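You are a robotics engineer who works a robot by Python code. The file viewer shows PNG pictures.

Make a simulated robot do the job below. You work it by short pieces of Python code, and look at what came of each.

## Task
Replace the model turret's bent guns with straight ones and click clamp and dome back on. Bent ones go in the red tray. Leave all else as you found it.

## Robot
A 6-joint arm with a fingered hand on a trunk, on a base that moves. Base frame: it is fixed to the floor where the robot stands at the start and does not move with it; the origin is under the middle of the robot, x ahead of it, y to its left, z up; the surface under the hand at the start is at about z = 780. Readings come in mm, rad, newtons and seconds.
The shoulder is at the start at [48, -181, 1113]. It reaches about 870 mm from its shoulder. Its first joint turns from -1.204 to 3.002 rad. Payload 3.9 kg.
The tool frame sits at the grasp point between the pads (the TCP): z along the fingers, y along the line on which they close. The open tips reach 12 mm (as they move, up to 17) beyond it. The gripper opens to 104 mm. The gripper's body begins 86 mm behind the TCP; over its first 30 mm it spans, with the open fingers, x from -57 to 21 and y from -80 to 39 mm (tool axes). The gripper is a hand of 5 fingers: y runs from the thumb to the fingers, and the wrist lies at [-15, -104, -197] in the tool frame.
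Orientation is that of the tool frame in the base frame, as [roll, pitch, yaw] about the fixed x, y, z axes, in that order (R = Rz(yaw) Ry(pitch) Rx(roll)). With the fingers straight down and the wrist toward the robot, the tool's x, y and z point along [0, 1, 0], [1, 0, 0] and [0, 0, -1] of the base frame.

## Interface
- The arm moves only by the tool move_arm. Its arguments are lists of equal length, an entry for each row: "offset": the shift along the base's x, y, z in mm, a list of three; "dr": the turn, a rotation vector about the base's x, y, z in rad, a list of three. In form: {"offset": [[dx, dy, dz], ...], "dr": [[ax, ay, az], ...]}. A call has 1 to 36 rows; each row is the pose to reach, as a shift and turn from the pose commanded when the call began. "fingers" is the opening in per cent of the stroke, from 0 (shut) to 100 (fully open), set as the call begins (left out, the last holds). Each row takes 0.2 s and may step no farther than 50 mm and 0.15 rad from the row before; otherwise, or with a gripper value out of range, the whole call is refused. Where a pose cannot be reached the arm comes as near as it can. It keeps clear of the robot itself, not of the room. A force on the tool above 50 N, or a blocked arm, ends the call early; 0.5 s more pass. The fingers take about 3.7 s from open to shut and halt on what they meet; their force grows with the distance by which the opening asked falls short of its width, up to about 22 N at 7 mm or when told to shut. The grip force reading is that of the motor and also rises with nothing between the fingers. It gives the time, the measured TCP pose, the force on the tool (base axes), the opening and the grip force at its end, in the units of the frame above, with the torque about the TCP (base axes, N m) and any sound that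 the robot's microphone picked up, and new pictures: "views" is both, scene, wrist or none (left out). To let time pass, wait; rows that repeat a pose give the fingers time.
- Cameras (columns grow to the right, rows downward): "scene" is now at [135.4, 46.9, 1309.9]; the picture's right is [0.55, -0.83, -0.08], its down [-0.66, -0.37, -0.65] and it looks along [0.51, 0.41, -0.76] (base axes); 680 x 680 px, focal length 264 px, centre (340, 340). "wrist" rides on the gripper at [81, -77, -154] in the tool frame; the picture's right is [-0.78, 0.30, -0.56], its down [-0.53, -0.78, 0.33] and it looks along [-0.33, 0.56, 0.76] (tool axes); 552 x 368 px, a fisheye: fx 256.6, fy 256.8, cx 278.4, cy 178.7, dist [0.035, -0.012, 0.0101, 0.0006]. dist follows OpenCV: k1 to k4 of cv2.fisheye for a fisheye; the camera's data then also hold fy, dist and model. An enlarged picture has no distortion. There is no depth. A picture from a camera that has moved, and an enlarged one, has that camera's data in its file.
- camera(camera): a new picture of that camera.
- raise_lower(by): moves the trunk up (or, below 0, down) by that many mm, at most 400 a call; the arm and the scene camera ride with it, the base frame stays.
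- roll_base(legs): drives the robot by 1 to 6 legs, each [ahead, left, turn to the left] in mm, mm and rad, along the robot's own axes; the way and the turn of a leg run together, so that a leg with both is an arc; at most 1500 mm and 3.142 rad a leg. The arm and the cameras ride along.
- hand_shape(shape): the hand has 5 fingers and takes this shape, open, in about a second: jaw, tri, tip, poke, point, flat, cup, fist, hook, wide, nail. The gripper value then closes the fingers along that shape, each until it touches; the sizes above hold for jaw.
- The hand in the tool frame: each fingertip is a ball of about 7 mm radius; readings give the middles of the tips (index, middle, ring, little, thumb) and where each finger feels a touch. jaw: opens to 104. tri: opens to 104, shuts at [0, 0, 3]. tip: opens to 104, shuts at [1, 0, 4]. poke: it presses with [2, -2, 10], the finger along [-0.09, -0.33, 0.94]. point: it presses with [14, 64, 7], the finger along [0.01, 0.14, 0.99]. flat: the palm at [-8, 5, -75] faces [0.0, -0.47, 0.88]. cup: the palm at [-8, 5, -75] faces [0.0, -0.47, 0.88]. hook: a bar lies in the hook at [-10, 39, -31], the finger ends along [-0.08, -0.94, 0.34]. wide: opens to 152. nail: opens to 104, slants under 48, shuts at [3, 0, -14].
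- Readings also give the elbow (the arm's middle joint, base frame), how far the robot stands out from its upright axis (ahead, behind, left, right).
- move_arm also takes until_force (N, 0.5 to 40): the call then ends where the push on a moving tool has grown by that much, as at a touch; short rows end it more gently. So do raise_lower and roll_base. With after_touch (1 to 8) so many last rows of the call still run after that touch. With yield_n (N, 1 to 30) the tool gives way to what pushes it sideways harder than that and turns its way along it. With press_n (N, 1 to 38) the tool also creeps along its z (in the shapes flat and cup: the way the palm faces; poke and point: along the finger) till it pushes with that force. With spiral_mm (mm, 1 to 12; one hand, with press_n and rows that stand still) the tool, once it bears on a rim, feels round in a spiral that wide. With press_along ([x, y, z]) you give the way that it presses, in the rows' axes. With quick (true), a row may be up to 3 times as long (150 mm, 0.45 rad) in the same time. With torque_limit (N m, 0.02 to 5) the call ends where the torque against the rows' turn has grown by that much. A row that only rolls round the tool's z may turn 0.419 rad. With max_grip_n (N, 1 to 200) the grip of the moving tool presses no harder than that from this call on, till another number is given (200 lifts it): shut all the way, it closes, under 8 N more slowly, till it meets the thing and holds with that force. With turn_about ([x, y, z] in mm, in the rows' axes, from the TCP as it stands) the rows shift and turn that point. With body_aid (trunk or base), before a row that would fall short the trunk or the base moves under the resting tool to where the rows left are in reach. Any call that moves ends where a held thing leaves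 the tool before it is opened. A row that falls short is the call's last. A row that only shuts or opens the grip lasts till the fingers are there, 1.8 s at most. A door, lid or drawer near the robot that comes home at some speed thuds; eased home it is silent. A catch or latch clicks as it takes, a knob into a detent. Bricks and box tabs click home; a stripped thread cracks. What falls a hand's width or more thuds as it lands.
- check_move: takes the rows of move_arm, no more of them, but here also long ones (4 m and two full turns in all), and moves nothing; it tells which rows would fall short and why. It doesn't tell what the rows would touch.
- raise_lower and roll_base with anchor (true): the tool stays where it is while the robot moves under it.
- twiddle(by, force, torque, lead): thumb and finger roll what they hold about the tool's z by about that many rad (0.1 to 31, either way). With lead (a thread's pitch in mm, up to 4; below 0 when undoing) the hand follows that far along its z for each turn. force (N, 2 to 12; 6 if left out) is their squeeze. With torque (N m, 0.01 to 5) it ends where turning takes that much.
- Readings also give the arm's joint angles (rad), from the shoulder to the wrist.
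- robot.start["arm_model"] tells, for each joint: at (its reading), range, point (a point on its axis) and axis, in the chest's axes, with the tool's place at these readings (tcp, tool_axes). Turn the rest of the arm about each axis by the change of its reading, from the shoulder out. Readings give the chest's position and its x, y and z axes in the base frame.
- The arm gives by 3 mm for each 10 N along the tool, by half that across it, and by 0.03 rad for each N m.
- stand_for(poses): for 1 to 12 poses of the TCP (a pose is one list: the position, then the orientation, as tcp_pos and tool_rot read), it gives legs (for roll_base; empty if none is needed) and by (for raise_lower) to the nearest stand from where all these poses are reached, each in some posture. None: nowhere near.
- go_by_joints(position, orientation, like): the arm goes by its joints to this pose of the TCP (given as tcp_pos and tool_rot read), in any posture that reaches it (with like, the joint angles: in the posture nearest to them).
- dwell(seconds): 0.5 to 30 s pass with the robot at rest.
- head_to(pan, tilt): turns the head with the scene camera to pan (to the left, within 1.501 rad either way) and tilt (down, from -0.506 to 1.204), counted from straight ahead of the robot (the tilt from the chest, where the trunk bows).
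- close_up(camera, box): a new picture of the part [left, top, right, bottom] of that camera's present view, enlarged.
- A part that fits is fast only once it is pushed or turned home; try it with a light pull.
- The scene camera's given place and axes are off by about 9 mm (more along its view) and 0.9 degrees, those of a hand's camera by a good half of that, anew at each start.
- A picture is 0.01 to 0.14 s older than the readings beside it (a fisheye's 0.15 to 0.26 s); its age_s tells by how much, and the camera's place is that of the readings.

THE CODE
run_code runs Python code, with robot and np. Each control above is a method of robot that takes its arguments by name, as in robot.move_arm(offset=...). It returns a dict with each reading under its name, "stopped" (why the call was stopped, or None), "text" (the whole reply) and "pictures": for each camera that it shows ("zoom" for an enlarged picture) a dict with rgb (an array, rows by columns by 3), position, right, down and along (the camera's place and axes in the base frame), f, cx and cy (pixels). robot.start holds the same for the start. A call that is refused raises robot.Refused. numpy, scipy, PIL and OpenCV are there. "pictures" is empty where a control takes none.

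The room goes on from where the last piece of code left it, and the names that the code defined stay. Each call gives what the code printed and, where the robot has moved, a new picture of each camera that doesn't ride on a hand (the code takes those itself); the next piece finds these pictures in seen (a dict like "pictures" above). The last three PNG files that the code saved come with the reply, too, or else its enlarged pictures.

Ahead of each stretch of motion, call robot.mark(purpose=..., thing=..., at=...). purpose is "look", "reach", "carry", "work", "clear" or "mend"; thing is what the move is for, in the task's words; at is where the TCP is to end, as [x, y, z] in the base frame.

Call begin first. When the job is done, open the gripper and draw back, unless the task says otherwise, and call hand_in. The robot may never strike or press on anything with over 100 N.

Request:
begin()

```text
The code runs in /workdir/runs/start0.
time: 0.0
tcp_pos: [378.3, -263.4, 938.1]
tool_rot: [-3.14, -0.001, 1.572]
wrist_force: [0.7, -0.4, 1.0]
wrist_torque: [0.01, 0.05, 0.01]
finger_gap: 103.7
grasp_force: 0.0
shape: jaw
fingertips: [[5.4, 58.0, 3.2], [-10.5, 59.0, 4.6], [-27.1, 59.4, 0.1], [-43.2, 57.4, -19.1], [-0.3, -58.5, 2.4]]
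joint angles: [0.391, 1.473, 0.0, 2.356, -1.925, 1.358, -2.34]
elbow: [84.5, -511.5, 1090.2]
trunk travel left (down, up): [-223.0, 234.0]
robot x, y, heading: [-2.9, 1.7, -0.003]
stands out: [454.0, 284.0, 284.0, 586.0]
chest position: [10.3, -3.2, 1117.5]
chest axes: [[0.9895, 0.0005, -0.1442], [0.0, 1.0, 0.0035], [0.1442, -0.0035, 0.9895]]
head pan, tilt: [0.59, 0.742]
at 0 s; pictures: scene
```

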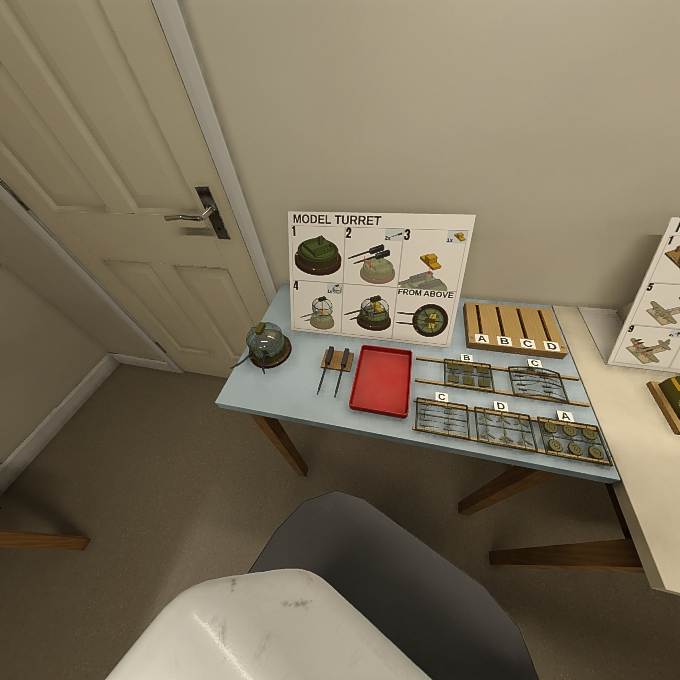

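```python
from PIL import Image
def save(p,name):
    Image.fromarray(np.asarray(p['rgb']).astype(np.uint8)).save(name)
print(robot.start.keys())
print(robot.start['arm_model'])
for n,b in [('a',[280,200,480,360]),('b',[220,305,310,395]),('c',[295,330,375,410])]:
    r=robot.close_up(camera='scene',box=b)
    p=r['pictures']['zoom']
    print({k:(v if k!='rgb' else v.shape) for k,v in p.items()})
    save(p,n+'.png')
```

```text
dict_keys(['stopped', 'text', 'time', 'tcp_pos', 'tool_rot', 'wrist_force', 'wrist_torque', 'finger_gap', 'grasp_force', 'shape', 'fingertips', 'joint angles', 'elbow', 'trunk travel left (down, up)', 'robot x, y, heading', 'stands out', 'chest position', 'chest axes', 'head pan, tilt', 'pictures', 'arm_model'])
{'at': [0.39026, 1.47323, 0.0, 2.3555, -1.92475, 1.35822, -2.34101], 'range': [[-1.15192, 2.96706], [-0.40143, 2.56563], [0.0, 0.0], [0.03491, 2.51327], [-2.86234, 2.86234], [-2.00713, 2.00713], [-3.00197, 3.00197]], 'point': [[38.7, -107.7, 1.3], [38.7, -177.4, 1.6], [42.3, -276.2, -7.0], [78.4, -506.8, -15.7], [159.6, -459.6, 22.6], [257.9, -271.7, 59.1], [297.0, -271.9, 20.4]], 'axis': [[-0.0005, -1.0, 0.0035], [-0.9245, -0.0009, -0.3813], [0.0, 0.0, 0.0], [-0.3795, -0.094, 0.9204], [0.6282, 0.7041, 0.3309], [-0.5056, 0.6928, -0.5143], [0.7106, -0.0037, -0.7036]], 'slides': [False, False, False, False, False, False, False], 'tcp': [389.7, -257.7, -121.1], 'tool_axes': [[-0.0008, 1.0, -0.006], [0.9896, 0.0016, 0.1441], [0.1441, -0.0058, -0.9895]]}
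{'position': array([ 135.4,   46.9, 1309.9]), 'right': array([ 0.5501, -0.831 , -0.0831]), 'down': array([-0.6625, -0.3736, -0.6493]), 'along': array([ 0.5085,  0.4122, -0.756 ]), 'f': 896.7, 'cx': 204.0, 'cy': 544.0, 'age_s': 0.088, 'rgb': (680, 680, 3)}
{'position': array([ 135.4,   46.9, 1309.9]), 'right': array([ 0.5501, -0.831 , -0.0831]), 'down': array([-0.6625, -0.3736, -0.6493]), 'along': array([ 0.5085,  0.4122, -0.756 ]), 'f': 1992.7, 'cx': 906.7, 'cy': 264.4, 'age_s': 0.088, 'rgb': (680, 680, 3)}
{'position': array([ 135.4,   46.9, 1309.9]), 'right': array([ 0.5501, -0.831 , -0.0831]), 'down': array([-0.6625, -0.3736, -0.6493]), 'along': array([ 0.5085,  0.4122, -0.756 ]), 'f': 2241.8, 'cx': 382.5, 'cy': 85.0, 'age_s': 0.088, 'rgb': (680, 680, 3)}
at 0 s; pictures: a.png, b.png, c.png
```

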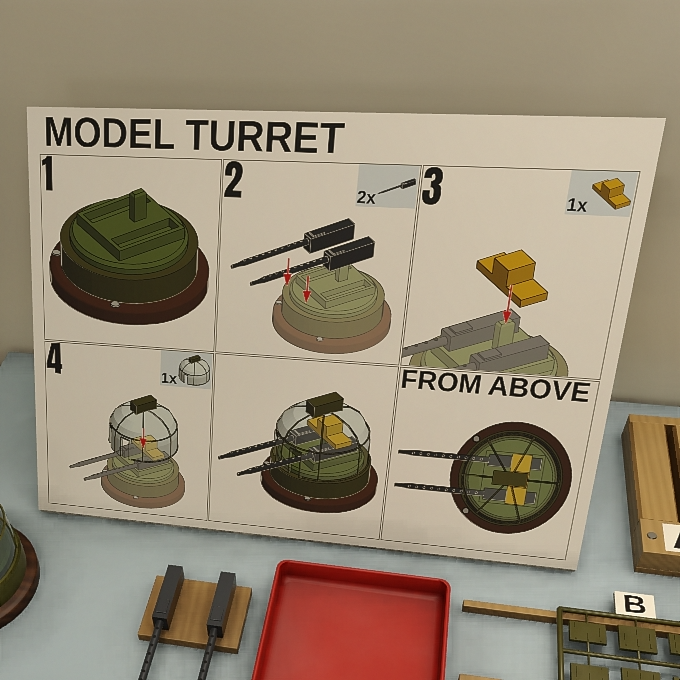

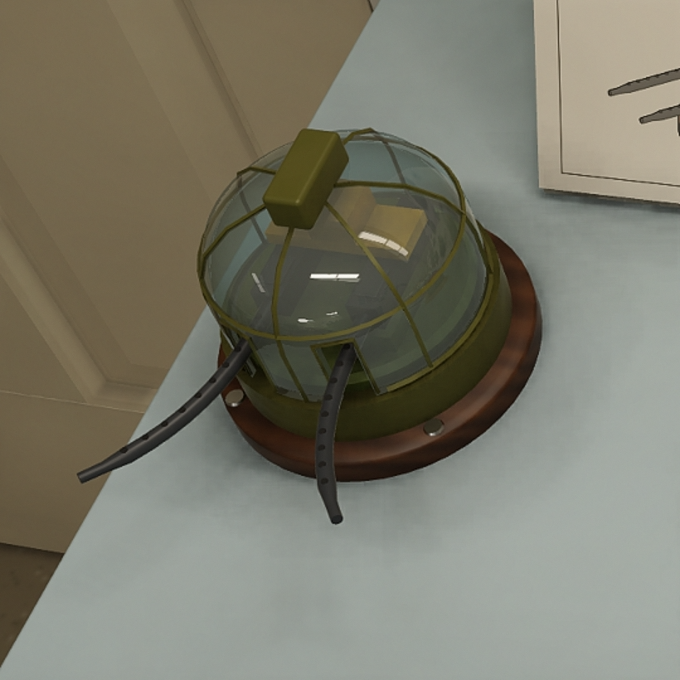

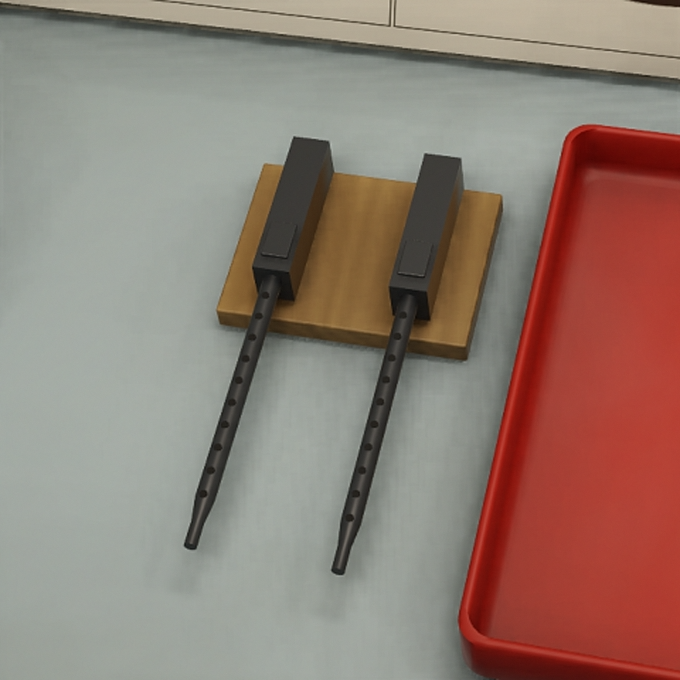

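```python
for n,b in [('a',[288,222,348,282]),('b',[343,226,403,286]),('c',[395,240,455,300])]:
    r=robot.close_up(camera='scene',box=b)
    p=r['pictures']['zoom']
    save(p,n+'.png')
```

```text
at 0 s; pictures: a.png, b.png, c.png
```

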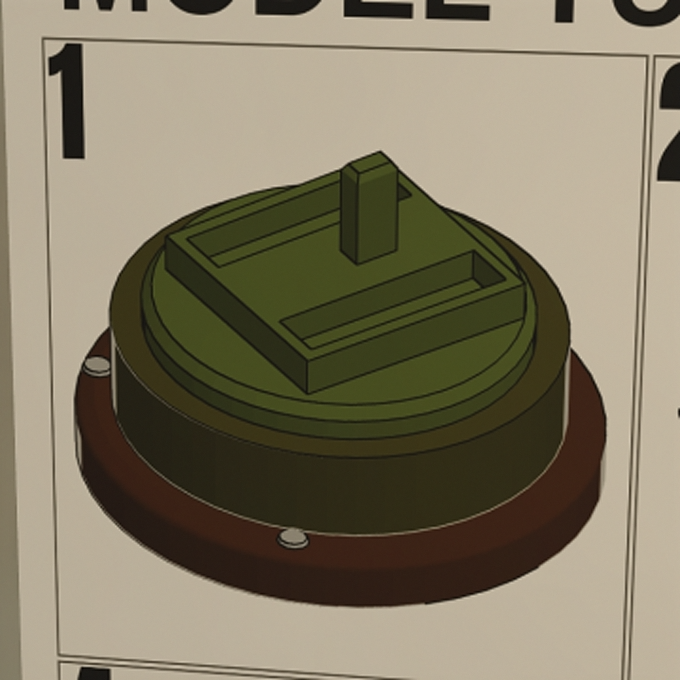

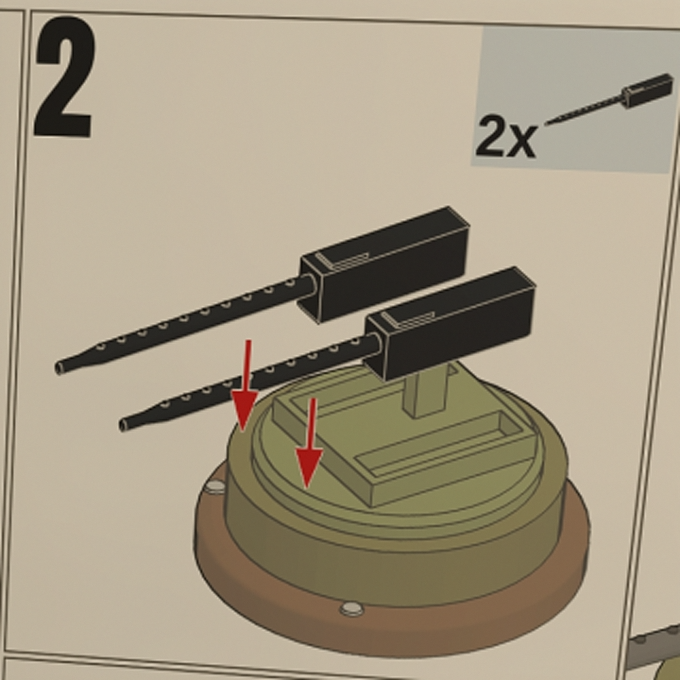

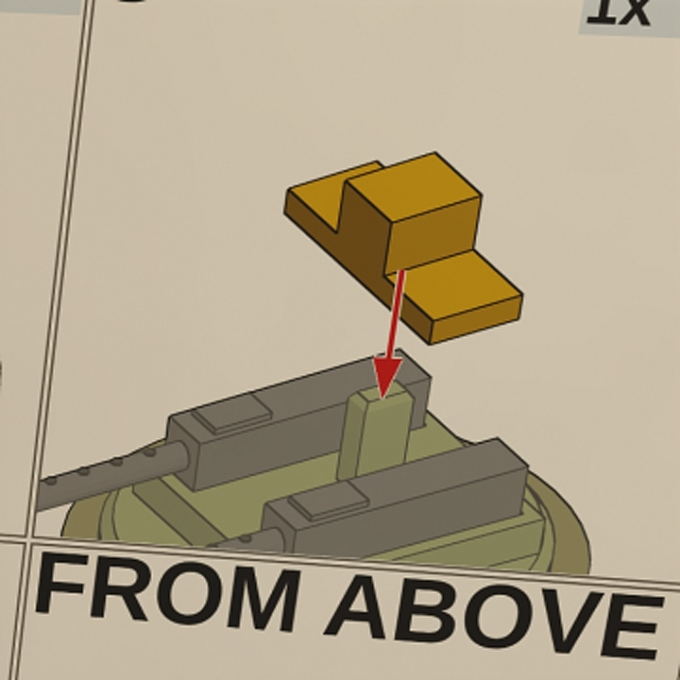

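```python
for n,b in [('a',[290,280,348,338]),('b',[342,283,398,339]),('c',[395,288,453,346])]:
    r=robot.close_up(camera='scene',box=b)
    p=r['pictures']['zoom']
    save(p,n+'.png')
```

```text
at 0 s; pictures: a.png, b.png, c.png
```

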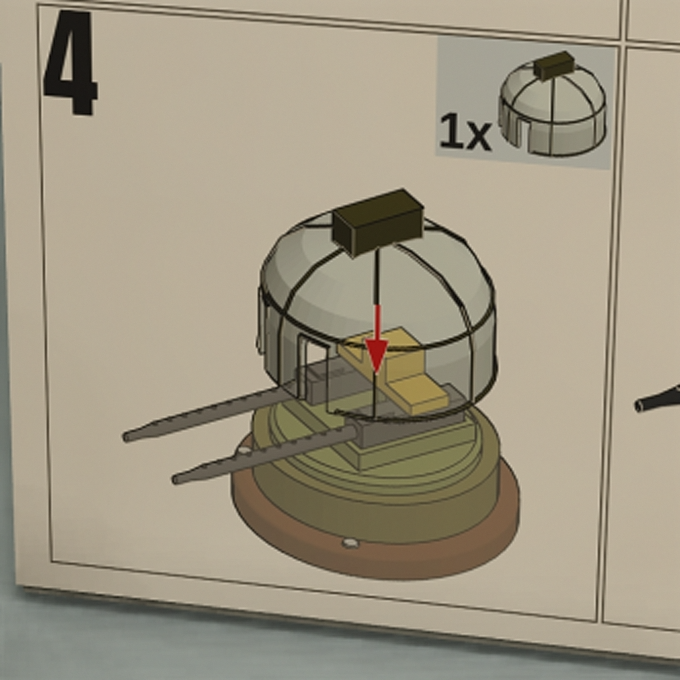

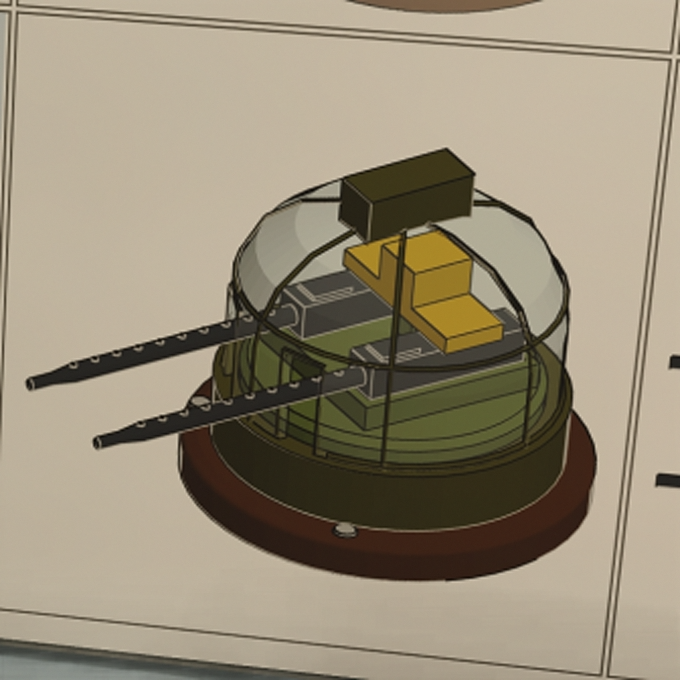

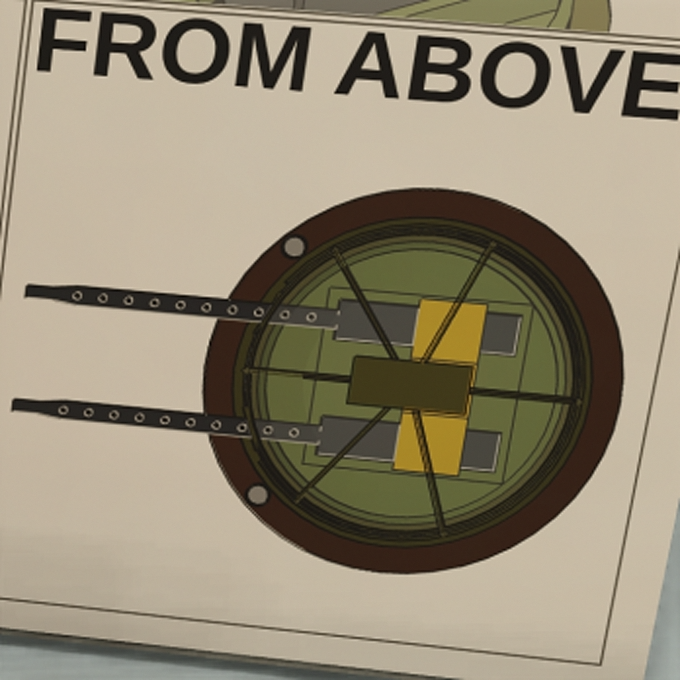

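```python
def ray(p,u,v):
    d=np.array(p['along'])+np.array(p['right'])*(u-p['cx'])/p['f']+np.array(p['down'])*(v-p['cy'])/p['f']
    return np.array(p['position'],float),d/np.linalg.norm(d)
def bp(p,u,v,z):
    o,d=ray(p,u,v); return o+d*(z-o[2])/d[2]
def proj(p,X):
    d=np.array(X,float)-p['position']; a=d@p['along']
    return np.array([p['cx']+p['f']*(d@p['right'])/a,p['cy']+p['f']*(d@p['down'])/a]).T
np.set_printoptions(precision=3,suppress=True)
S0=robot.start['pictures']['scene']
for n,(u,v) in dict(tFL=(216,403),tBL=(281,285),tFR=(620,480),tBR=(553,307),turret=(270,352),board=(337,360),trayFL=(350,407),trayFR=(408,418),trayBR=(412,350),trayBL=(363,345),sheetL=(292,330),sheetR=(449,347),chair=(335,492)).items():
    print(n,bp(S0,u,v,780))
r=robot.camera(camera='wrist'); W=r['pictures']['wrist']; print({k:v for k,v in W.items() if k!='rgb'}); save(W,'w.png')
r=robot.close_up(camera='scene',box=[200,260,440,500]); save(r['pictures']['zoom'],'a.png')
r=robot.close_up(camera='scene',box=[220,340,560,680]); save(r['pictures']['zoom'],'b.png')
```

```text
tFL [191.03  480.584 780.   ]
tBL [596.302 641.998 780.   ]
tFR [ 465.599 -251.047  780.   ]
tBR [ 875.208 -104.724  780.   ]
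turret [366.052 474.29  780.   ]
board [433.19  306.032 780.   ]
trayFL [342.421 210.759 780.   ]
trayFR [383.761  94.673 780.   ]
trayBR [553.334 159.79  780.   ]
trayBL [507.032 274.173 780.   ]
sheetL [456.107 474.245 780.   ]
sheetR [606.713  85.475 780.   ]
chair [189.952 146.716 780.   ]
{'position': array([ 300.8, -183.3, 1093.6]), 'right': array([ 0.297, -0.777,  0.555]), 'down': array([-0.777, -0.535, -0.333]), 'along': array([ 0.555, -0.332, -0.762]), 'f': 256.6, 'cx': 278.4, 'cy': 178.7, 'fy': 256.8, 'dist': array([ 0.035, -0.012,  0.01 ,  0.001]), 'model': 'fisheye', 'age_s': 0.217}
at 0 s; pictures: w.png, a.png, b.png
```

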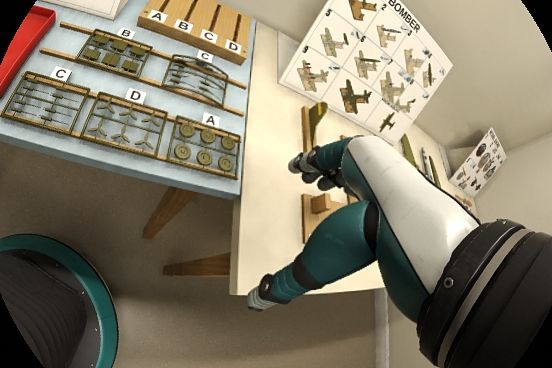

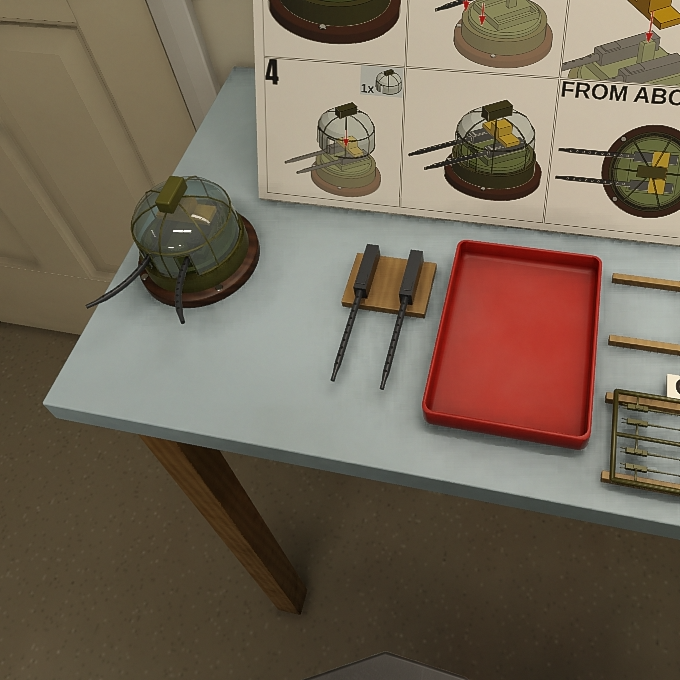

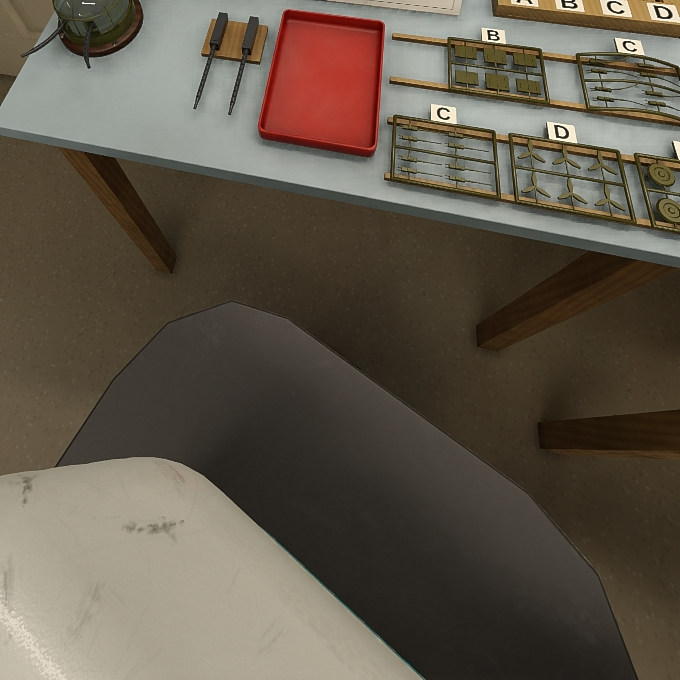

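```python
import cv2
from scipy.spatial.transform import Rotation as Rot
def rayf(p,u,v):
    if p.get('model')=='fisheye':
        K=np.array([[p['f'],0,p['cx']],[0,p['fy'],p['cy']],[0,0,1]])
        x,y=cv2.fisheye.undistortPoints(np.array([[[u,v]]],float),K,np.array(p['dist'],float))[0,0]
        d=p['along']+p['right']*x+p['down']*y
        return np.array(p['position'],float),d/np.linalg.norm(d)
    return ray(p,u,v)
def tri(rays):
    A=np.zeros((3,3));b=np.zeros(3)
    for o,d in rays:
        M=np.eye(3)-np.outer(d,d);A+=M;b+=M@o
    X=np.linalg.solve(A,b)
    return X,[float(np.linalg.norm(np.cross(X-o,d)).round(2)) for o,d in rays]
W0=W
for s,w in [((565,416),(210,119)),((500,406),(135,96)),((442,397),(61,74)),((467,357),(127,33)),((620,480),(239,196))]:
    print(tri([rayf(S0,*s),rayf(W0,*w)]))
for n,(u,v) in dict(legL=(305,476),leg2=(460,512),leg3=(490,558),otherleg=(89,543),corner=(118,364),wallL=(0,492),doorR=(228,377)).items():
    print(n,bp(S0,u,v,0))
th=0.358
A=np.array([np.cos(th),np.sin(th),0]);B=np.array([-np.sin(th),np.cos(th),0]);Z=np.array([0,0,1.])
yaw=np.pi/2+np.pi/2+th
poses=[list(A*a+B*b+Z*z)+[np.pi,0,yaw] for a,b,z in [(509,315,830),(509,315,950),(513,134,800),(480,10,800),(400,230,800),(400,230,950)]]
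print(robot.stand_for(poses=poses))
```

```text
(array([ 573.938, -178.152,  746.432]), [1.0, 1.0])
(array([523.062, -59.455, 754.384]), [0.14, 0.14])
(array([474.009,  52.725, 765.305]), [0.39, 0.39])
(array([613.798,  38.914, 762.691]), [0.89, 0.89])
(array([ 507.765, -292.999,  706.043]), [3.54, 3.54])
legL [249.198 446.984   0.   ]
leg2 [ 486.955 -178.683    0.   ]
leg3 [ 402.968 -314.142    0.   ]
otherleg [-449.129 1066.08     0.   ]
corner [ 109.196 1941.582    0.   ]
wallL [-610.555 1670.7      0.   ]
doorR [ 428.91  1196.924    0.   ]
{'stopped': None, 'text': 'legs: [[0.0, 75.0, 0.0], [0.0, 0.0, 1.047]]\nby: 100.0', 'legs': [[0.0, 75.0, 0.0], [0.0, 0.0, 1.047]], 'by': 100.0, 'pictures': {}}
at 0 s; pictures: scene
```

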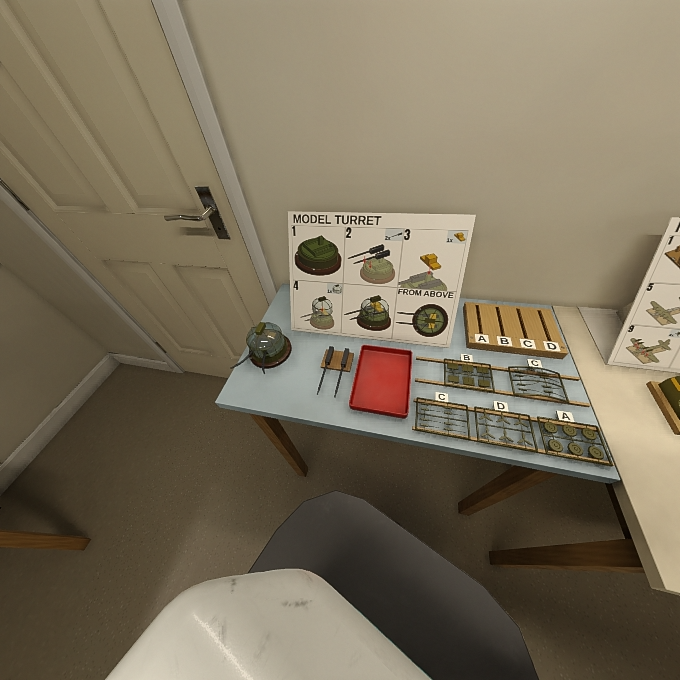

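```python
Zb=robot.close_up(camera='scene',box=[220,305,310,395])['pictures']['zoom']
Zc=robot.close_up(camera='scene',box=[295,330,375,410])['pictures']['zoom']
Zw=robot.close_up(camera='scene',box=[200,260,440,500])['pictures']['zoom']
def ang(d): return np.arctan2(d[1],d[0])
s1,s2=bp(Zb,234,398,760),bp(Zb,434,428,760); print(s1,s2,ang(s1-s2)-np.pi/2,np.linalg.norm(s1-s2))
k=[bp(Zb,*q,840) for q in [(304,128),(342,133),(303,207),(263,200)]]; print(k,ang(k[0]-k[3]),ang(k[1]-k[2]))
g=[bp(Zc,*q,775) for q in [(294,137),(329,141),(289,271),(252,267),(425,154),(461,158),(427,291),(389,287)]]
print(np.array(g),ang(g[0]-g[3]),ang(g[1]-g[2]),ang(g[4]-g[7]),ang(g[5]-g[6]),np.linalg.norm(g[0]-g[1]),np.linalg.norm(g[0]-g[3]))
M=robot.start['arm_model']
def fk(q):
    R=np.eye(3);t=np.zeros(3);pts=[]
    for i in range(7):
        ax=np.array(M['axis'][i]);p=np.array(M['point'][i]);pts.append(R@p+t)
        if np.linalg.norm(ax)<.5: continue
        Ri=Rot.from_rotvec(ax/np.linalg.norm(ax)*(q[i]-M['at'][i])).as_matrix()
        t=t+R@(p-Ri@p);R=R@Ri
    return R@np.array(M['tcp'])+t,R@np.array(M['tool_axes']).T,pts
from scipy.optimize import least_squares
idx=[0,1,3,4,5,6]
def ik(P,R,q0):
    def f(x):
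        q=np.zeros(7);q[idx]=x;p,r,_=fk(q)
        return np.r_[p-P,200*Rot.from_matrix(r@R.T).as_rotvec()]
    rg=np.array(M['range'])[idx]
    s=least_squares(f,np.clip(np.array(q0)[idx],rg[:,0]+1e-3,rg[:,1]-1e-3),bounds=(rg[:,0],rg[:,1]))
    q=np.zeros(7);q[idx]=s.x;return q,np.linalg.norm(s.fun)
def Rz(a): return Rot.from_rotvec([0,0,a]).as_matrix()
def Rtool(yaw): return Rot.from_euler('xyz',[np.pi,0,yaw]).as_matrix()
C0=np.array(robot.start['chest position']);CA=np.array(robot.start['chest axes']).T
for a0,b0,h in [(0,250,0.358),(0,330,0.358),(0,250,0.6)]:
    print('stand',a0,b0,h)
    cp=A*a0+B*b0+Rz(h)@C0;ca=Rz(h)@CA
    q=M['at']
    for a,b,z in [(530,333,800),(530,333,920),(535,134,775),(480,10,775),(420,240,800),(420,240,920)]:
        q,e=ik(ca.T@(A*a+B*b+Z*z-cp),ca.T@Rtool(yaw),q)
        print((a,b,z),q,round(e,1),'elbow',ca@fk(q)[2][3]+cp)
```

```text
[333.825 522.815 760.   ] [360.777 449.894 760.   ] 0.3540364965989926 77.7431836352752
[array([400.647, 518.642, 840.   ]), array([405.426, 505.007, 840.   ]), array([373.561, 492.119, 840.   ]), array([369.107, 506.541, 840.   ])] 0.36634459956186327 0.38434635856503097
[[463.828 350.891 775.   ]
 [467.924 340.449 775.   ]
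 [421.016 322.747 775.   ]
 [416.66  333.185 775.   ]
 [478.355 311.713 775.   ]
 [482.506 301.259 775.   ]
 [435.498 283.405 775.   ]
 [431.098 293.836 775.   ]] 0.3591057211153998 0.36084687547340677 0.3616585675638181 0.3629748668098613 11.21682398679396 50.38171710813272
stand 0 250 0.358
(530, 333, 800) [ 0.728 -0.121  0.     1.657 -2.448  1.93  -3.002] 276.9 elbow [200.402 191.887 855.454]
(530, 333, 920) [ 0.901 -0.112  0.     1.714 -2.276  2.007 -3.002] 235.2 elbow [240.19  203.464 894.344]
(535, 134, 775) [-0.84   2.566  0.     1.758 -1.955 -0.733 -3.002] 143.1 elbow [ 316.458    0.064 1241.633]
(480, 10, 775) [-0.844  2.566  0.     1.599 -2.482 -0.794 -2.539] 56.5 elbow [ 316.95     0.248 1240.617]
(420, 240, 800) [-0.704  2.566  0.     2.099 -1.888 -0.655 -3.002] 155.3 elbow [ 297.894   -6.881 1274.121]
(420, 240, 920) [-0.398  2.566  0.     2.266 -1.823 -0.579 -3.002] 142.7 elbow [ 242.505  -27.603 1335.234]
stand 0 330 0.358
(530, 333, 800) [-0.744  2.566  0.     1.931 -1.818 -0.762 -3.002] 209.2 elbow [ 275.826   70.278 1264.727]
(530, 333, 920) [-0.486  2.566  0.     2.066 -1.783 -0.7   -3.002] 196.1 elbow [ 232.214   53.962 1319.504]
(535, 134, 775) [-0.869  2.566  0.     1.577 -2.245 -0.802 -2.724] 103.9 elbow [ 291.824   76.264 1234.403]
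(480, 10, 775) [-0.923  2.566  0.     1.373 -2.687 -0.958 -2.362] 21.3 elbow [ 297.63    78.436 1220.655]
(420, 240, 800) [-0.713  2.566  0.     2.041 -1.986 -0.589 -3.002] 102.3 elbow [ 271.248   68.565 1272.01 ]
(420, 240, 920) [-0.357  2.566  0.     2.142 -2.254 -0.609 -2.584] 99.9 elbow [ 205.871   44.107 1341.909]
stand 0 250 0.6
(530, 333, 800) [-0.768  2.566  0.     1.906 -1.691 -0.695 -3.002] 164.1 elbow [ 352.638   98.145 1259.049]
(530, 333, 920) [-0.491  2.566  0.     2.053 -1.643 -0.597 -3.002] 154.8 elbow [ 312.035   70.367 1318.634]
(535, 134, 775) [-0.846  2.566  0.     1.604 -2.355 -0.702 -2.453] 47.2 elbow [ 361.439  104.166 1240.09 ]
(480, 10, 775) [-0.786  2.369  0.     1.607 -2.862 -0.746 -2.164] 11.2 elbow [ 356.585   39.396 1230.539]
(420, 240, 800) [-0.711  2.566  0.     2.078 -1.814 -0.487 -3.002] 68.0 elbow [ 345.436   93.218 1272.371]
(420, 240, 920) [-0.322  2.566  0.     2.196 -2.174 -0.47  -2.482] 71.2 elbow [ 281.202   49.273 1347.456]
at 0 s; pictures: 016_zoom.png, 017_zoom.png, 018_zoom.png
```

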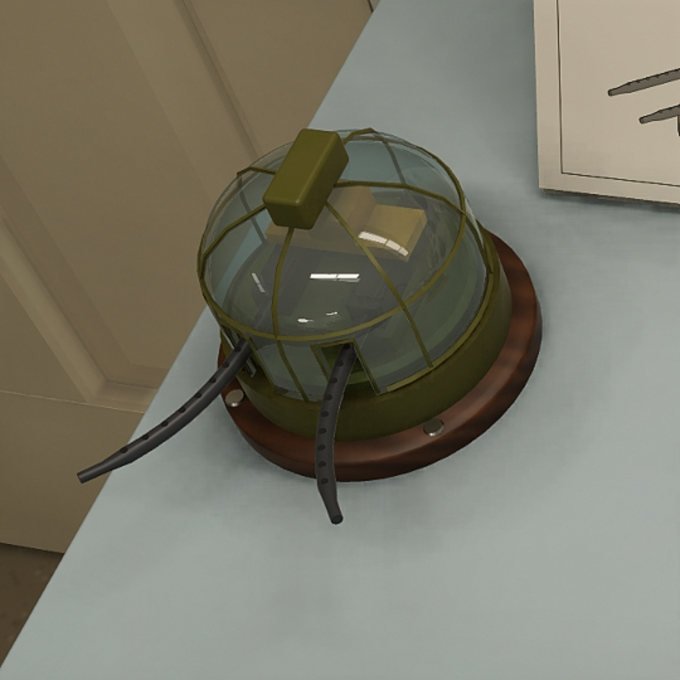

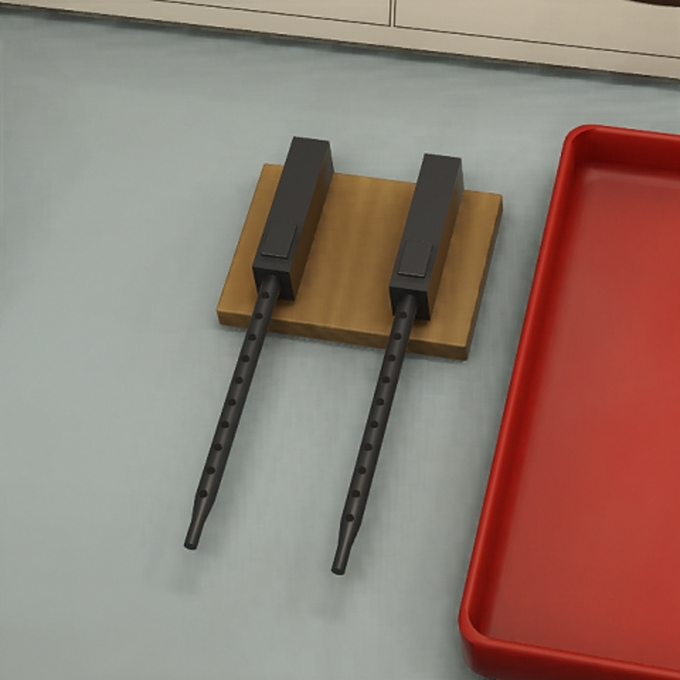

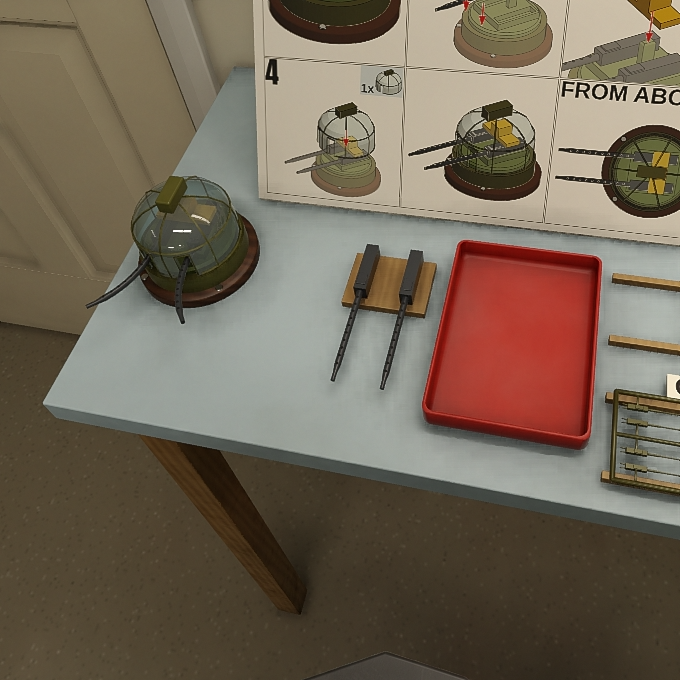

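```python
rg=np.array(M['range'])
def margin(q): return min(min(q[i]-rg[i,0],rg[i,1]-q[i]) for i in idx)
pts=[(530,333,800),(530,333,920),(535,134,775),(480,10,775),(420,240,800),(420,240,920)]
res=[]
import itertools,time
t0=time.time()
for sg in (1,-1):
  yw=np.pi/2+th+sg*np.pi/2
  for b0,h,dz in itertools.product([0,150,300,450,600],[-0.4,0,0.358,0.7,1.05,1.3],[0,100]):
    cp=A*0+B*b0+Rz(h)@C0+Z*dz;ca=Rz(h)@CA
    q=M['at'];mm=9;qs=[]
    for a,b,z in pts:
        q,e=ik(ca.T@(A*a+B*b+Z*z-cp),ca.T@Rtool(yw),q)
        mm=min(mm,margin(q) if e<1 else -e);qs.append(q)
        if e>1:break
    if mm>0: print(sg,b0,h,dz,round(mm,2),qs[0],qs[3])
print(time.time()-t0)
```

```text
7.562126636505127
at 0 s; pictures: none, as the robot has not moved
```

```python
p,r,pp=fk(M['at']);print(CA@p+C0,Rot.from_matrix(CA@r).as_euler('xyz'))
for dr in (-1.57,-1.2,-0.8,0.4,0.8,1.57):
    print(dr,robot.check_move(offset=[[50,0,-100]],dr=[[0,0,dr]])['text'])
    q=M['at']
    for s in np.linspace(0,1,8):
        q,e=ik(CA.T@(np.array([378.3,-263.4,938.1])+s*np.array([50,0,-100])-C0),CA.T@Rtool(np.pi/2+s*dr),q)
    print(q,e)
```

```text
[ 378.446 -260.281  940.575] [-3.141  0.002  1.572]
-1.57 would fall short: row 1 (row 1: joint 5 at its end (1 is at the shoulder); short by 81.0 mm and 1.134 rad; the last pose is in reach with the trunk moved by 150.0 mm; with body_aid the robot looks for a place from which the rows are in reach)
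fingertips at the last pose, as now bent (base frame): [[435.0, -320.0, 837.0], [418.0, -321.0, 836.0], [401.0, -321.0, 840.0], [386.0, -319.0, 859.0], [428.0, -203.0, 838.0]]
[ 0.306  0.81   0.     2.236 -2.695  2.007 -1.393] 89.09501575468637
-1.2 would fall short: row 1 (row 1: joint 5 at its end (1 is at the shoulder); short by 69.0 mm and 0.733 rad; the last pose is in reach with the trunk moved by 100.0 mm; with body_aid the robot looks for a place from which the rows are in reach)
fingertips at the last pose, as now bent (base frame): [[455.0, -314.0, 837.0], [440.0, -321.0, 836.0], [424.0, -327.0, 840.0], [409.0, -331.0, 859.0], [407.0, -207.0, 838.0]]
[ 0.32   0.711  0.     2.296 -2.862  2.007 -1.799] 54.833444871119326
-0.8 would fall short: row 1 (row 1: joint 5 at its end (1 is at the shoulder); short by 37.0 mm and 0.279 rad; no clear posture reaches the last pose from here; it does with the base 71.0 mm ahead and 71.0 to the left; it does with the tool turned by [0.262, 0.0, 0.0] rad about the base axes; with body_aid the robot looks for a place from which the rows are in reach)
fingertips at the last pose, as now bent (base frame): [[473.0, -299.0, 837.0], [462.0, -312.0, 836.0], [450.0, -324.0, 840.0], [437.0, -333.0, 859.0], [387.0, -220.0, 838.0]]
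[ 0.362  0.671  0.     2.318 -2.862  2.007 -2.15 ] 16.01702968931892
0.4 would fall short: row 1 (row 1: joint 6 at its end (1 is at the shoulder); short by 9.0 mm and 0.035 rad; another posture of the arm reaches the last pose; with body_aid the robot looks for a place from which the rows are in reach)
fingertips at the last pose, as now bent (base frame): [[480.0, -234.0, 837.0], [487.0, -249.0, 836.0], [494.0, -265.0, 840.0], [498.0, -279.0, 859.0], [374.0, -285.0, 838.0]]
[ 0.159  1.182  0.     2.1   -1.999  1.12  -3.002] 8.653359475050589
0.8 would fall short: row 1 (row 1: joint 6 at its end (1 is at the shoulder); short by 43.0 mm and 0.314 rad; another posture of the arm reaches the last pose; with body_aid the robot looks for a place from which the rows are in reach)
fingertips at the last pose, as now bent (base frame): [[465.0, -216.0, 837.0], [477.0, -227.0, 836.0], [490.0, -239.0, 840.0], [499.0, -251.0, 859.0], [387.0, -304.0, 838.0]]
[-0.469  2.219  0.     2.052 -1.636  0.076 -3.002] 35.24038957812556
1.57 would fall short: row 1 (row 1: the arm can't take that pose from this posture; short by 104.0 mm and 1.466 rad; another posture of the arm reaches the last pose; with body_aid the robot looks for a place from which the rows are in reach)
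fingertips at the last pose, as now bent (base frame): [[422.0, -204.0, 837.0], [439.0, -203.0, 836.0], [456.0, -203.0, 840.0], [471.0, -205.0, 859.0], [429.0, -321.0, 838.0]]
[-0.619  2.566  0.     1.766 -2.798 -0.783 -2.211] 14.64042415787343
at 0 s; pictures: scene
```

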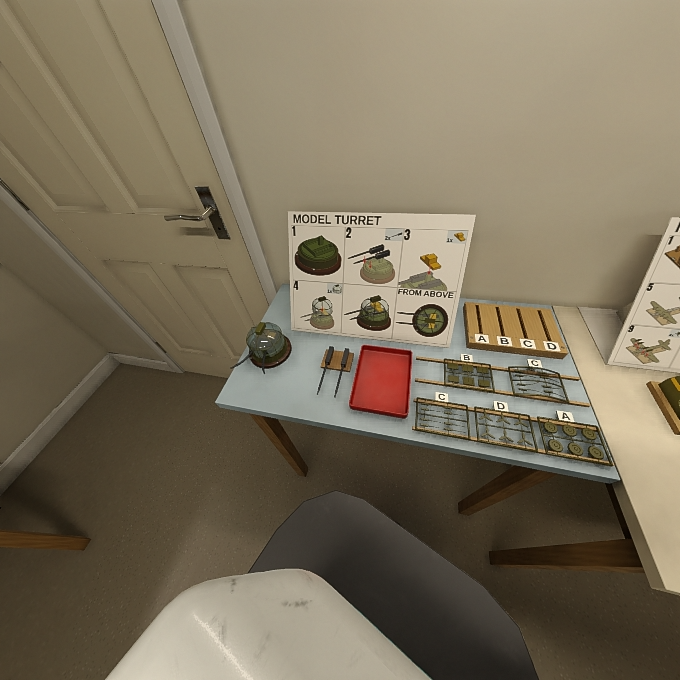

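```python
seeds={'wrap':[0.5,1.2,0,1.8,-1.9,1.0,2.4],'flip':[0.5,1.2,0,1.8,1.2,-1.0,-0.8],'same':[0.5,1.2,0,1.8,-2.2,1.5,-1.2]}
t0=time.time()
for sg,names in ((1,['wrap','flip']),(-1,['same'])):
 yw=np.pi/2+th+sg*np.pi/2
 for nm in names:
  for b0,h,dz in itertools.product([150,300,450],[0,0.358,0.7],[0,100,200]):
    cp=A*0+B*b0+Rz(h)@C0+Z*dz;ca=Rz(h)@CA
    q=seeds[nm];mm=9;qs=[]
    for a,b,z in pts:
        q,e=ik(ca.T@(A*a+B*b+Z*z-cp),ca.T@Rtool(yw),q)
        mm=min(mm,margin(q) if e<1 else -e);qs.append(q)
        if e>1:break
    if mm>0: print(sg,nm,b0,h,dz,round(mm,2),'min|q5|',np.abs(np.array(qs)[:,5]).min().round(2),qs[0],qs[3])
print(time.time()-t0)
```

```text
1 wrap 150 0.7 100 0.08 min|q5| 1.36 [ 0.676 -0.045  0.     1.2   -2.58   1.492  1.955] [ 0.148  0.761  0.     1.492 -1.747  1.357  1.771]
1 wrap 150 0.7 200 0.28 min|q5| 1.21 [ 0.673 -0.04   0.     0.868 -2.534  1.212  1.764] [ 0.18   0.591  0.     1.202 -1.853  1.278  1.509]
1 wrap 300 0.358 200 0.15 min|q5| 1.36 [ 0.714 -0.106  0.     0.789 -2.572  1.359  1.504] [ 0.618  0.458  0.     0.695 -2.116  1.519  1.087]
1 wrap 300 0.7 100 0.21 min|q5| 1.28 [ 0.518  0.295  0.     1.394 -2.247  1.564  1.924] [-0.052  1.064  0.     1.244 -1.317  1.275  1.389]
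1 wrap 300 0.7 200 0.4 min|q5| 1.29 [ 0.485  0.243  0.     1.116 -2.268  1.348  1.698] [ 0.133  0.811  0.     0.912 -1.55   1.317  1.165]
1 wrap 450 0.358 100 0.06 min|q5| 1.69 [ 0.689  0.188  0.     1.148 -2.328  1.72   1.587] [ 0.869  0.706  0.     0.42  -2.113  1.728  0.887]
1 flip 150 0.7 200 0.08 min|q5| 1.34 [ 0.653 -0.249  0.     1.093  0.371 -1.339 -1.172] [ 0.14   0.498  0.     1.619  1.107 -1.386 -1.252]
1 flip 300 0.7 200 0.2 min|q5| 1.29 [ 0.46   0.047  0.     1.431  0.65  -1.516 -1.197] [ 0.068  0.836  0.     1.38   1.517 -1.291 -1.537]
5.239078044891357
at 0 s; pictures: none, as the robot has not moved
```

```python
seeds['now']=M['at']
out=[]
def test(sg,nm,a0,b0,h,dz,pts=pts):
    yw=np.pi/2+th+sg*np.pi/2
    cp=A*a0+B*b0+Rz(h)@C0+Z*dz;ca=Rz(h)@CA
    q=seeds[nm];mm=9;qs=[]
    for a,b,z in pts:
        q,e=ik(ca.T@(A*a+B*b+Z*z-cp),ca.T@Rtool(yw),q)
        mm=min(mm,margin(q) if e<1 else -e);qs.append(q)
        if e>1:break
    return mm,np.array(qs)
for nm in ['wrap','flip','now']:
  for b0,h,dz in itertools.product([-80,50,150,250,350,450],[0.7,0.9,1.1,1.3,1.6,1.9],[0,100,200]):
    mm,qs=test(1,nm,0,b0,h,dz)
    if mm>0.15: print(1,nm,b0,h,dz,round(mm,2),'min|q5|',np.abs(qs[:,5]).min().round(2),qs[0],qs[3])
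for (a0,b0),h,dz in itertools.product([(50,550),(150,650),(300,730),(450,740)],[-1.5,-1.2,-0.9,-0.6,-0.3],[0,100,200]):
    mm,qs=test(-1,'now',a0,b0,h,dz)
    if mm>0.05: print(-1,a0,b0,h,dz,round(mm,2),'min|q5|',np.abs(qs[:,5]).min().round(2),qs[0],qs[3])
```

```text
1 wrap -80 1.1 100 0.21 min|q5| 1.11 [ 0.941  0.024  0.     0.752 -2.606  1.142  2.174] [ 0.05   0.743  0.     1.691 -1.928  1.11   2.28 ]
1 wrap -80 1.3 100 0.25 min|q5| 0.56 [ 0.785  0.259  0.     0.996 -2.467  1.195  2.301] [-0.401  1.201  0.     1.756 -1.536  0.558  2.353]
1 wrap -80 1.3 200 0.39 min|q5| 0.73 [ 0.822  0.213  0.     0.585 -2.373  0.894  2.038] [-0.211  0.785  0.     1.469 -1.698  0.728  2.045]
1 wrap 50 0.9 100 0.15 min|q5| 1.15 [ 0.738  0.     0.     1.107 -2.587  1.365  2.091] [ 0.009  0.824  0.     1.636 -1.744  1.153  2.01 ]
1 wrap 50 0.9 200 0.27 min|q5| 1.07 [ 0.751 -0.004  0.     0.74  -2.518  1.069  1.885] [ 0.047  0.614  0.     1.352 -1.839  1.106  1.733]
1 wrap 50 1.1 100 0.31 min|q5| 0.42 [ 0.618  0.249  0.     1.272 -2.412  1.348  2.229] [-0.659  1.396  0.     1.745 -0.956  0.423  1.736]
1 wrap 50 1.1 200 0.45 min|q5| 0.81 [ 0.6    0.204  0.     0.964 -2.376  1.092  2.012] [-0.258  0.839  0.     1.417 -1.501  0.814  1.726]
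1 wrap 50 1.3 200 0.25 min|q5| 0.46 [ 0.428  0.434  0.     1.115 -2.186  1.031  2.14 ] [-0.668  1.02   0.     1.495 -0.921  0.458  1.44 ]
1 wrap 150 0.7 200 0.28 min|q5| 1.21 [ 0.673 -0.04   0.     0.868 -2.534  1.212  1.764] [ 0.18   0.591  0.     1.202 -1.853  1.278  1.509]
1 wrap 150 0.9 100 0.29 min|q5| 0.86 [ 0.57   0.203  0.     1.352 -2.392  1.458  2.097] [-0.342  1.175  0.     1.581 -1.232  0.863  1.693]
1 wrap 150 0.9 200 0.47 min|q5| 1.03 [ 0.541  0.166  0.     1.061 -2.375  1.212  1.885] [-0.12   0.813  0.     1.279 -1.512  1.03   1.514]
1 wrap 150 1.1 200 0.45 min|q5| 0.71 [ 0.383  0.395  0.     1.199 -2.177  1.134  2.01 ] [-0.532  1.008  0.     1.355 -1.004  0.708  1.331]
1 wrap 250 0.7 100 0.19 min|q5| 1.27 [ 0.566  0.173  0.     1.357 -2.368  1.562  1.94 ] [ 0.005  0.985  0.     1.35  -1.447  1.274  1.532]
1 wrap 250 0.7 200 0.4 min|q5| 1.28 [ 0.536  0.143  0.     1.069 -2.369  1.323  1.728] [ 0.128  0.753  0.     1.04  -1.631  1.285  1.295]
1 wrap 250 0.9 200 0.53 min|q5| 1.04 [ 0.383  0.369  0.     1.207 -2.161  1.244  1.846] [-0.256  0.949  0.     1.118 -1.195  1.036  1.222]
1 wrap 350 0.7 100 0.24 min|q5| 1.25 [ 0.47   0.42   0.     1.407 -2.12   1.55   1.895] [-0.072  1.11   0.     1.108 -1.229  1.319  1.245]
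1 wrap 350 0.7 200 0.42 min|q5| 1.23 [ 0.44   0.346  0.     1.134 -2.161  1.359  1.658] [ 0.178  0.851  0.     0.736 -1.51   1.375  1.017]
1 flip -80 1.3 200 0.35 min|q5| 0.85 [ 0.789  0.042  0.     0.882  0.475 -1.034 -0.788] [-0.249  0.683  0.     1.868  0.98  -0.847 -0.597]
1 flip -80 1.6 200 0.3 min|q5| 0.11 [ 0.468  0.402  0.     1.256  0.69  -1.03  -0.532] [-0.849  1.059  0.     1.855  0.566 -0.111  0.231]
1 flip 50 1.1 200 0.29 min|q5| 0.82 [ 0.578  0.004  0.     1.238  0.492 -1.242 -0.888] [-0.31   0.835  0.     1.845  1.258 -0.823 -0.871]
1 flip 50 1.3 200 0.23 min|q5| 0.22 [ 0.402  0.249  0.     1.44   0.651 -1.196 -0.713] [-0.771  1.223  0.     1.888  1.54  -0.218 -0.788]
1 flip 150 0.9 200 0.2 min|q5| 1.01 [ 0.52  -0.045  0.     1.334  0.508 -1.368 -1.036] [-0.174  0.83   0.     1.72   1.397 -1.014 -1.151]
1 flip 150 1.1 200 0.17 min|q5| 0.48 [ 0.358  0.202  0.     1.528  0.682 -1.307 -0.861] [-0.615  1.224  0.     1.751  1.922 -0.479 -1.293]
1 flip 250 0.7 200 0.16 min|q5| 1.3 [ 0.514 -0.066  0.     1.35   0.539 -1.482 -1.195] [ 0.073  0.748  0.     1.495  1.395 -1.296 -1.413]
1 flip 250 0.9 200 0.18 min|q5| 0.88 [ 0.357  0.181  0.     1.546  0.731 -1.417 -1.023] [-0.329  1.086  0.     1.55   1.839 -0.881 -1.476]
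1 flip 350 0.7 200 0.23 min|q5| 1.33 [ 0.411  0.171  0.     1.483  0.775 -1.525 -1.201] [ 0.1    0.892  0.     1.221  1.602 -1.327 -1.68 ]
at 0 s; pictures: none, as the robot has not moved
```

```python
import os,glob
def brief(r):
    print({k:r[k] for k in r if k not in('text','pictures','chest axes','stands out','arm_model')})
def zoom(cam,box): return robot.close_up(camera=cam,box=[float(x) for x in box])['pictures']['zoom']
def szoom(X,half=40):
    s=robot.camera(camera='scene')['pictures']['scene'];u,v=np.round(proj(s,X))
    return zoom('scene',[u-half,v-half,u+half,v+half])
def T(a,b,z): return A*a+B*b+Z*z
def Ti(X): X=np.array(X);return np.array([X@A,X@B,X[2]])
robot.mark(purpose='reach',thing='dome',at=[378,-263,1088])
r=robot.raise_lower(by=150);print(r['text'])
Zb1=szoom(T(515,333,790),40);Zc1=szoom(T(500,134,770),35)
save(Zb1,'a.png');save(Zc1,'b.png')
```

```text
time: 2.5
tcp_pos: [378.1, -263.5, 1087.2]
tool_rot: [-3.141, 0.001, 1.573]
wrist_force: [0.4, 0.1, 1.0]
wrist_torque: [0.02, -0.01, -0.02]
finger_gap: 103.7
grasp_force: 0.1
shape: jaw
fingertips: [[5.4, 58.0, 3.2], [-10.5, 59.0, 4.6], [-27.1, 59.4, 0.1], [-43.2, 57.4, -19.1], [-0.3, -58.5, 2.4]]
joint angles: [0.389, 1.124, 0.0, 2.269, -2.091, 1.63, -2.527]
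elbow: [94.8, -480.9, 1147.7]
trunk travel left (down, up): [-373.0, 84.0]
robot x, y, heading: [-2.9, 1.7, -0.003]
stands out: [455.0, 284.0, 284.0, 564.0]
chest position: [-24.8, -4.9, 1270.4]
chest axes: [[0.9998, 0.0001, -0.0199], [0.0, 1.0, 0.0035], [0.0199, -0.0035, 0.9998]]
head pan, tilt: [0.59, 0.742]
at 3 s; pictures: scene, a.png, b.png
```

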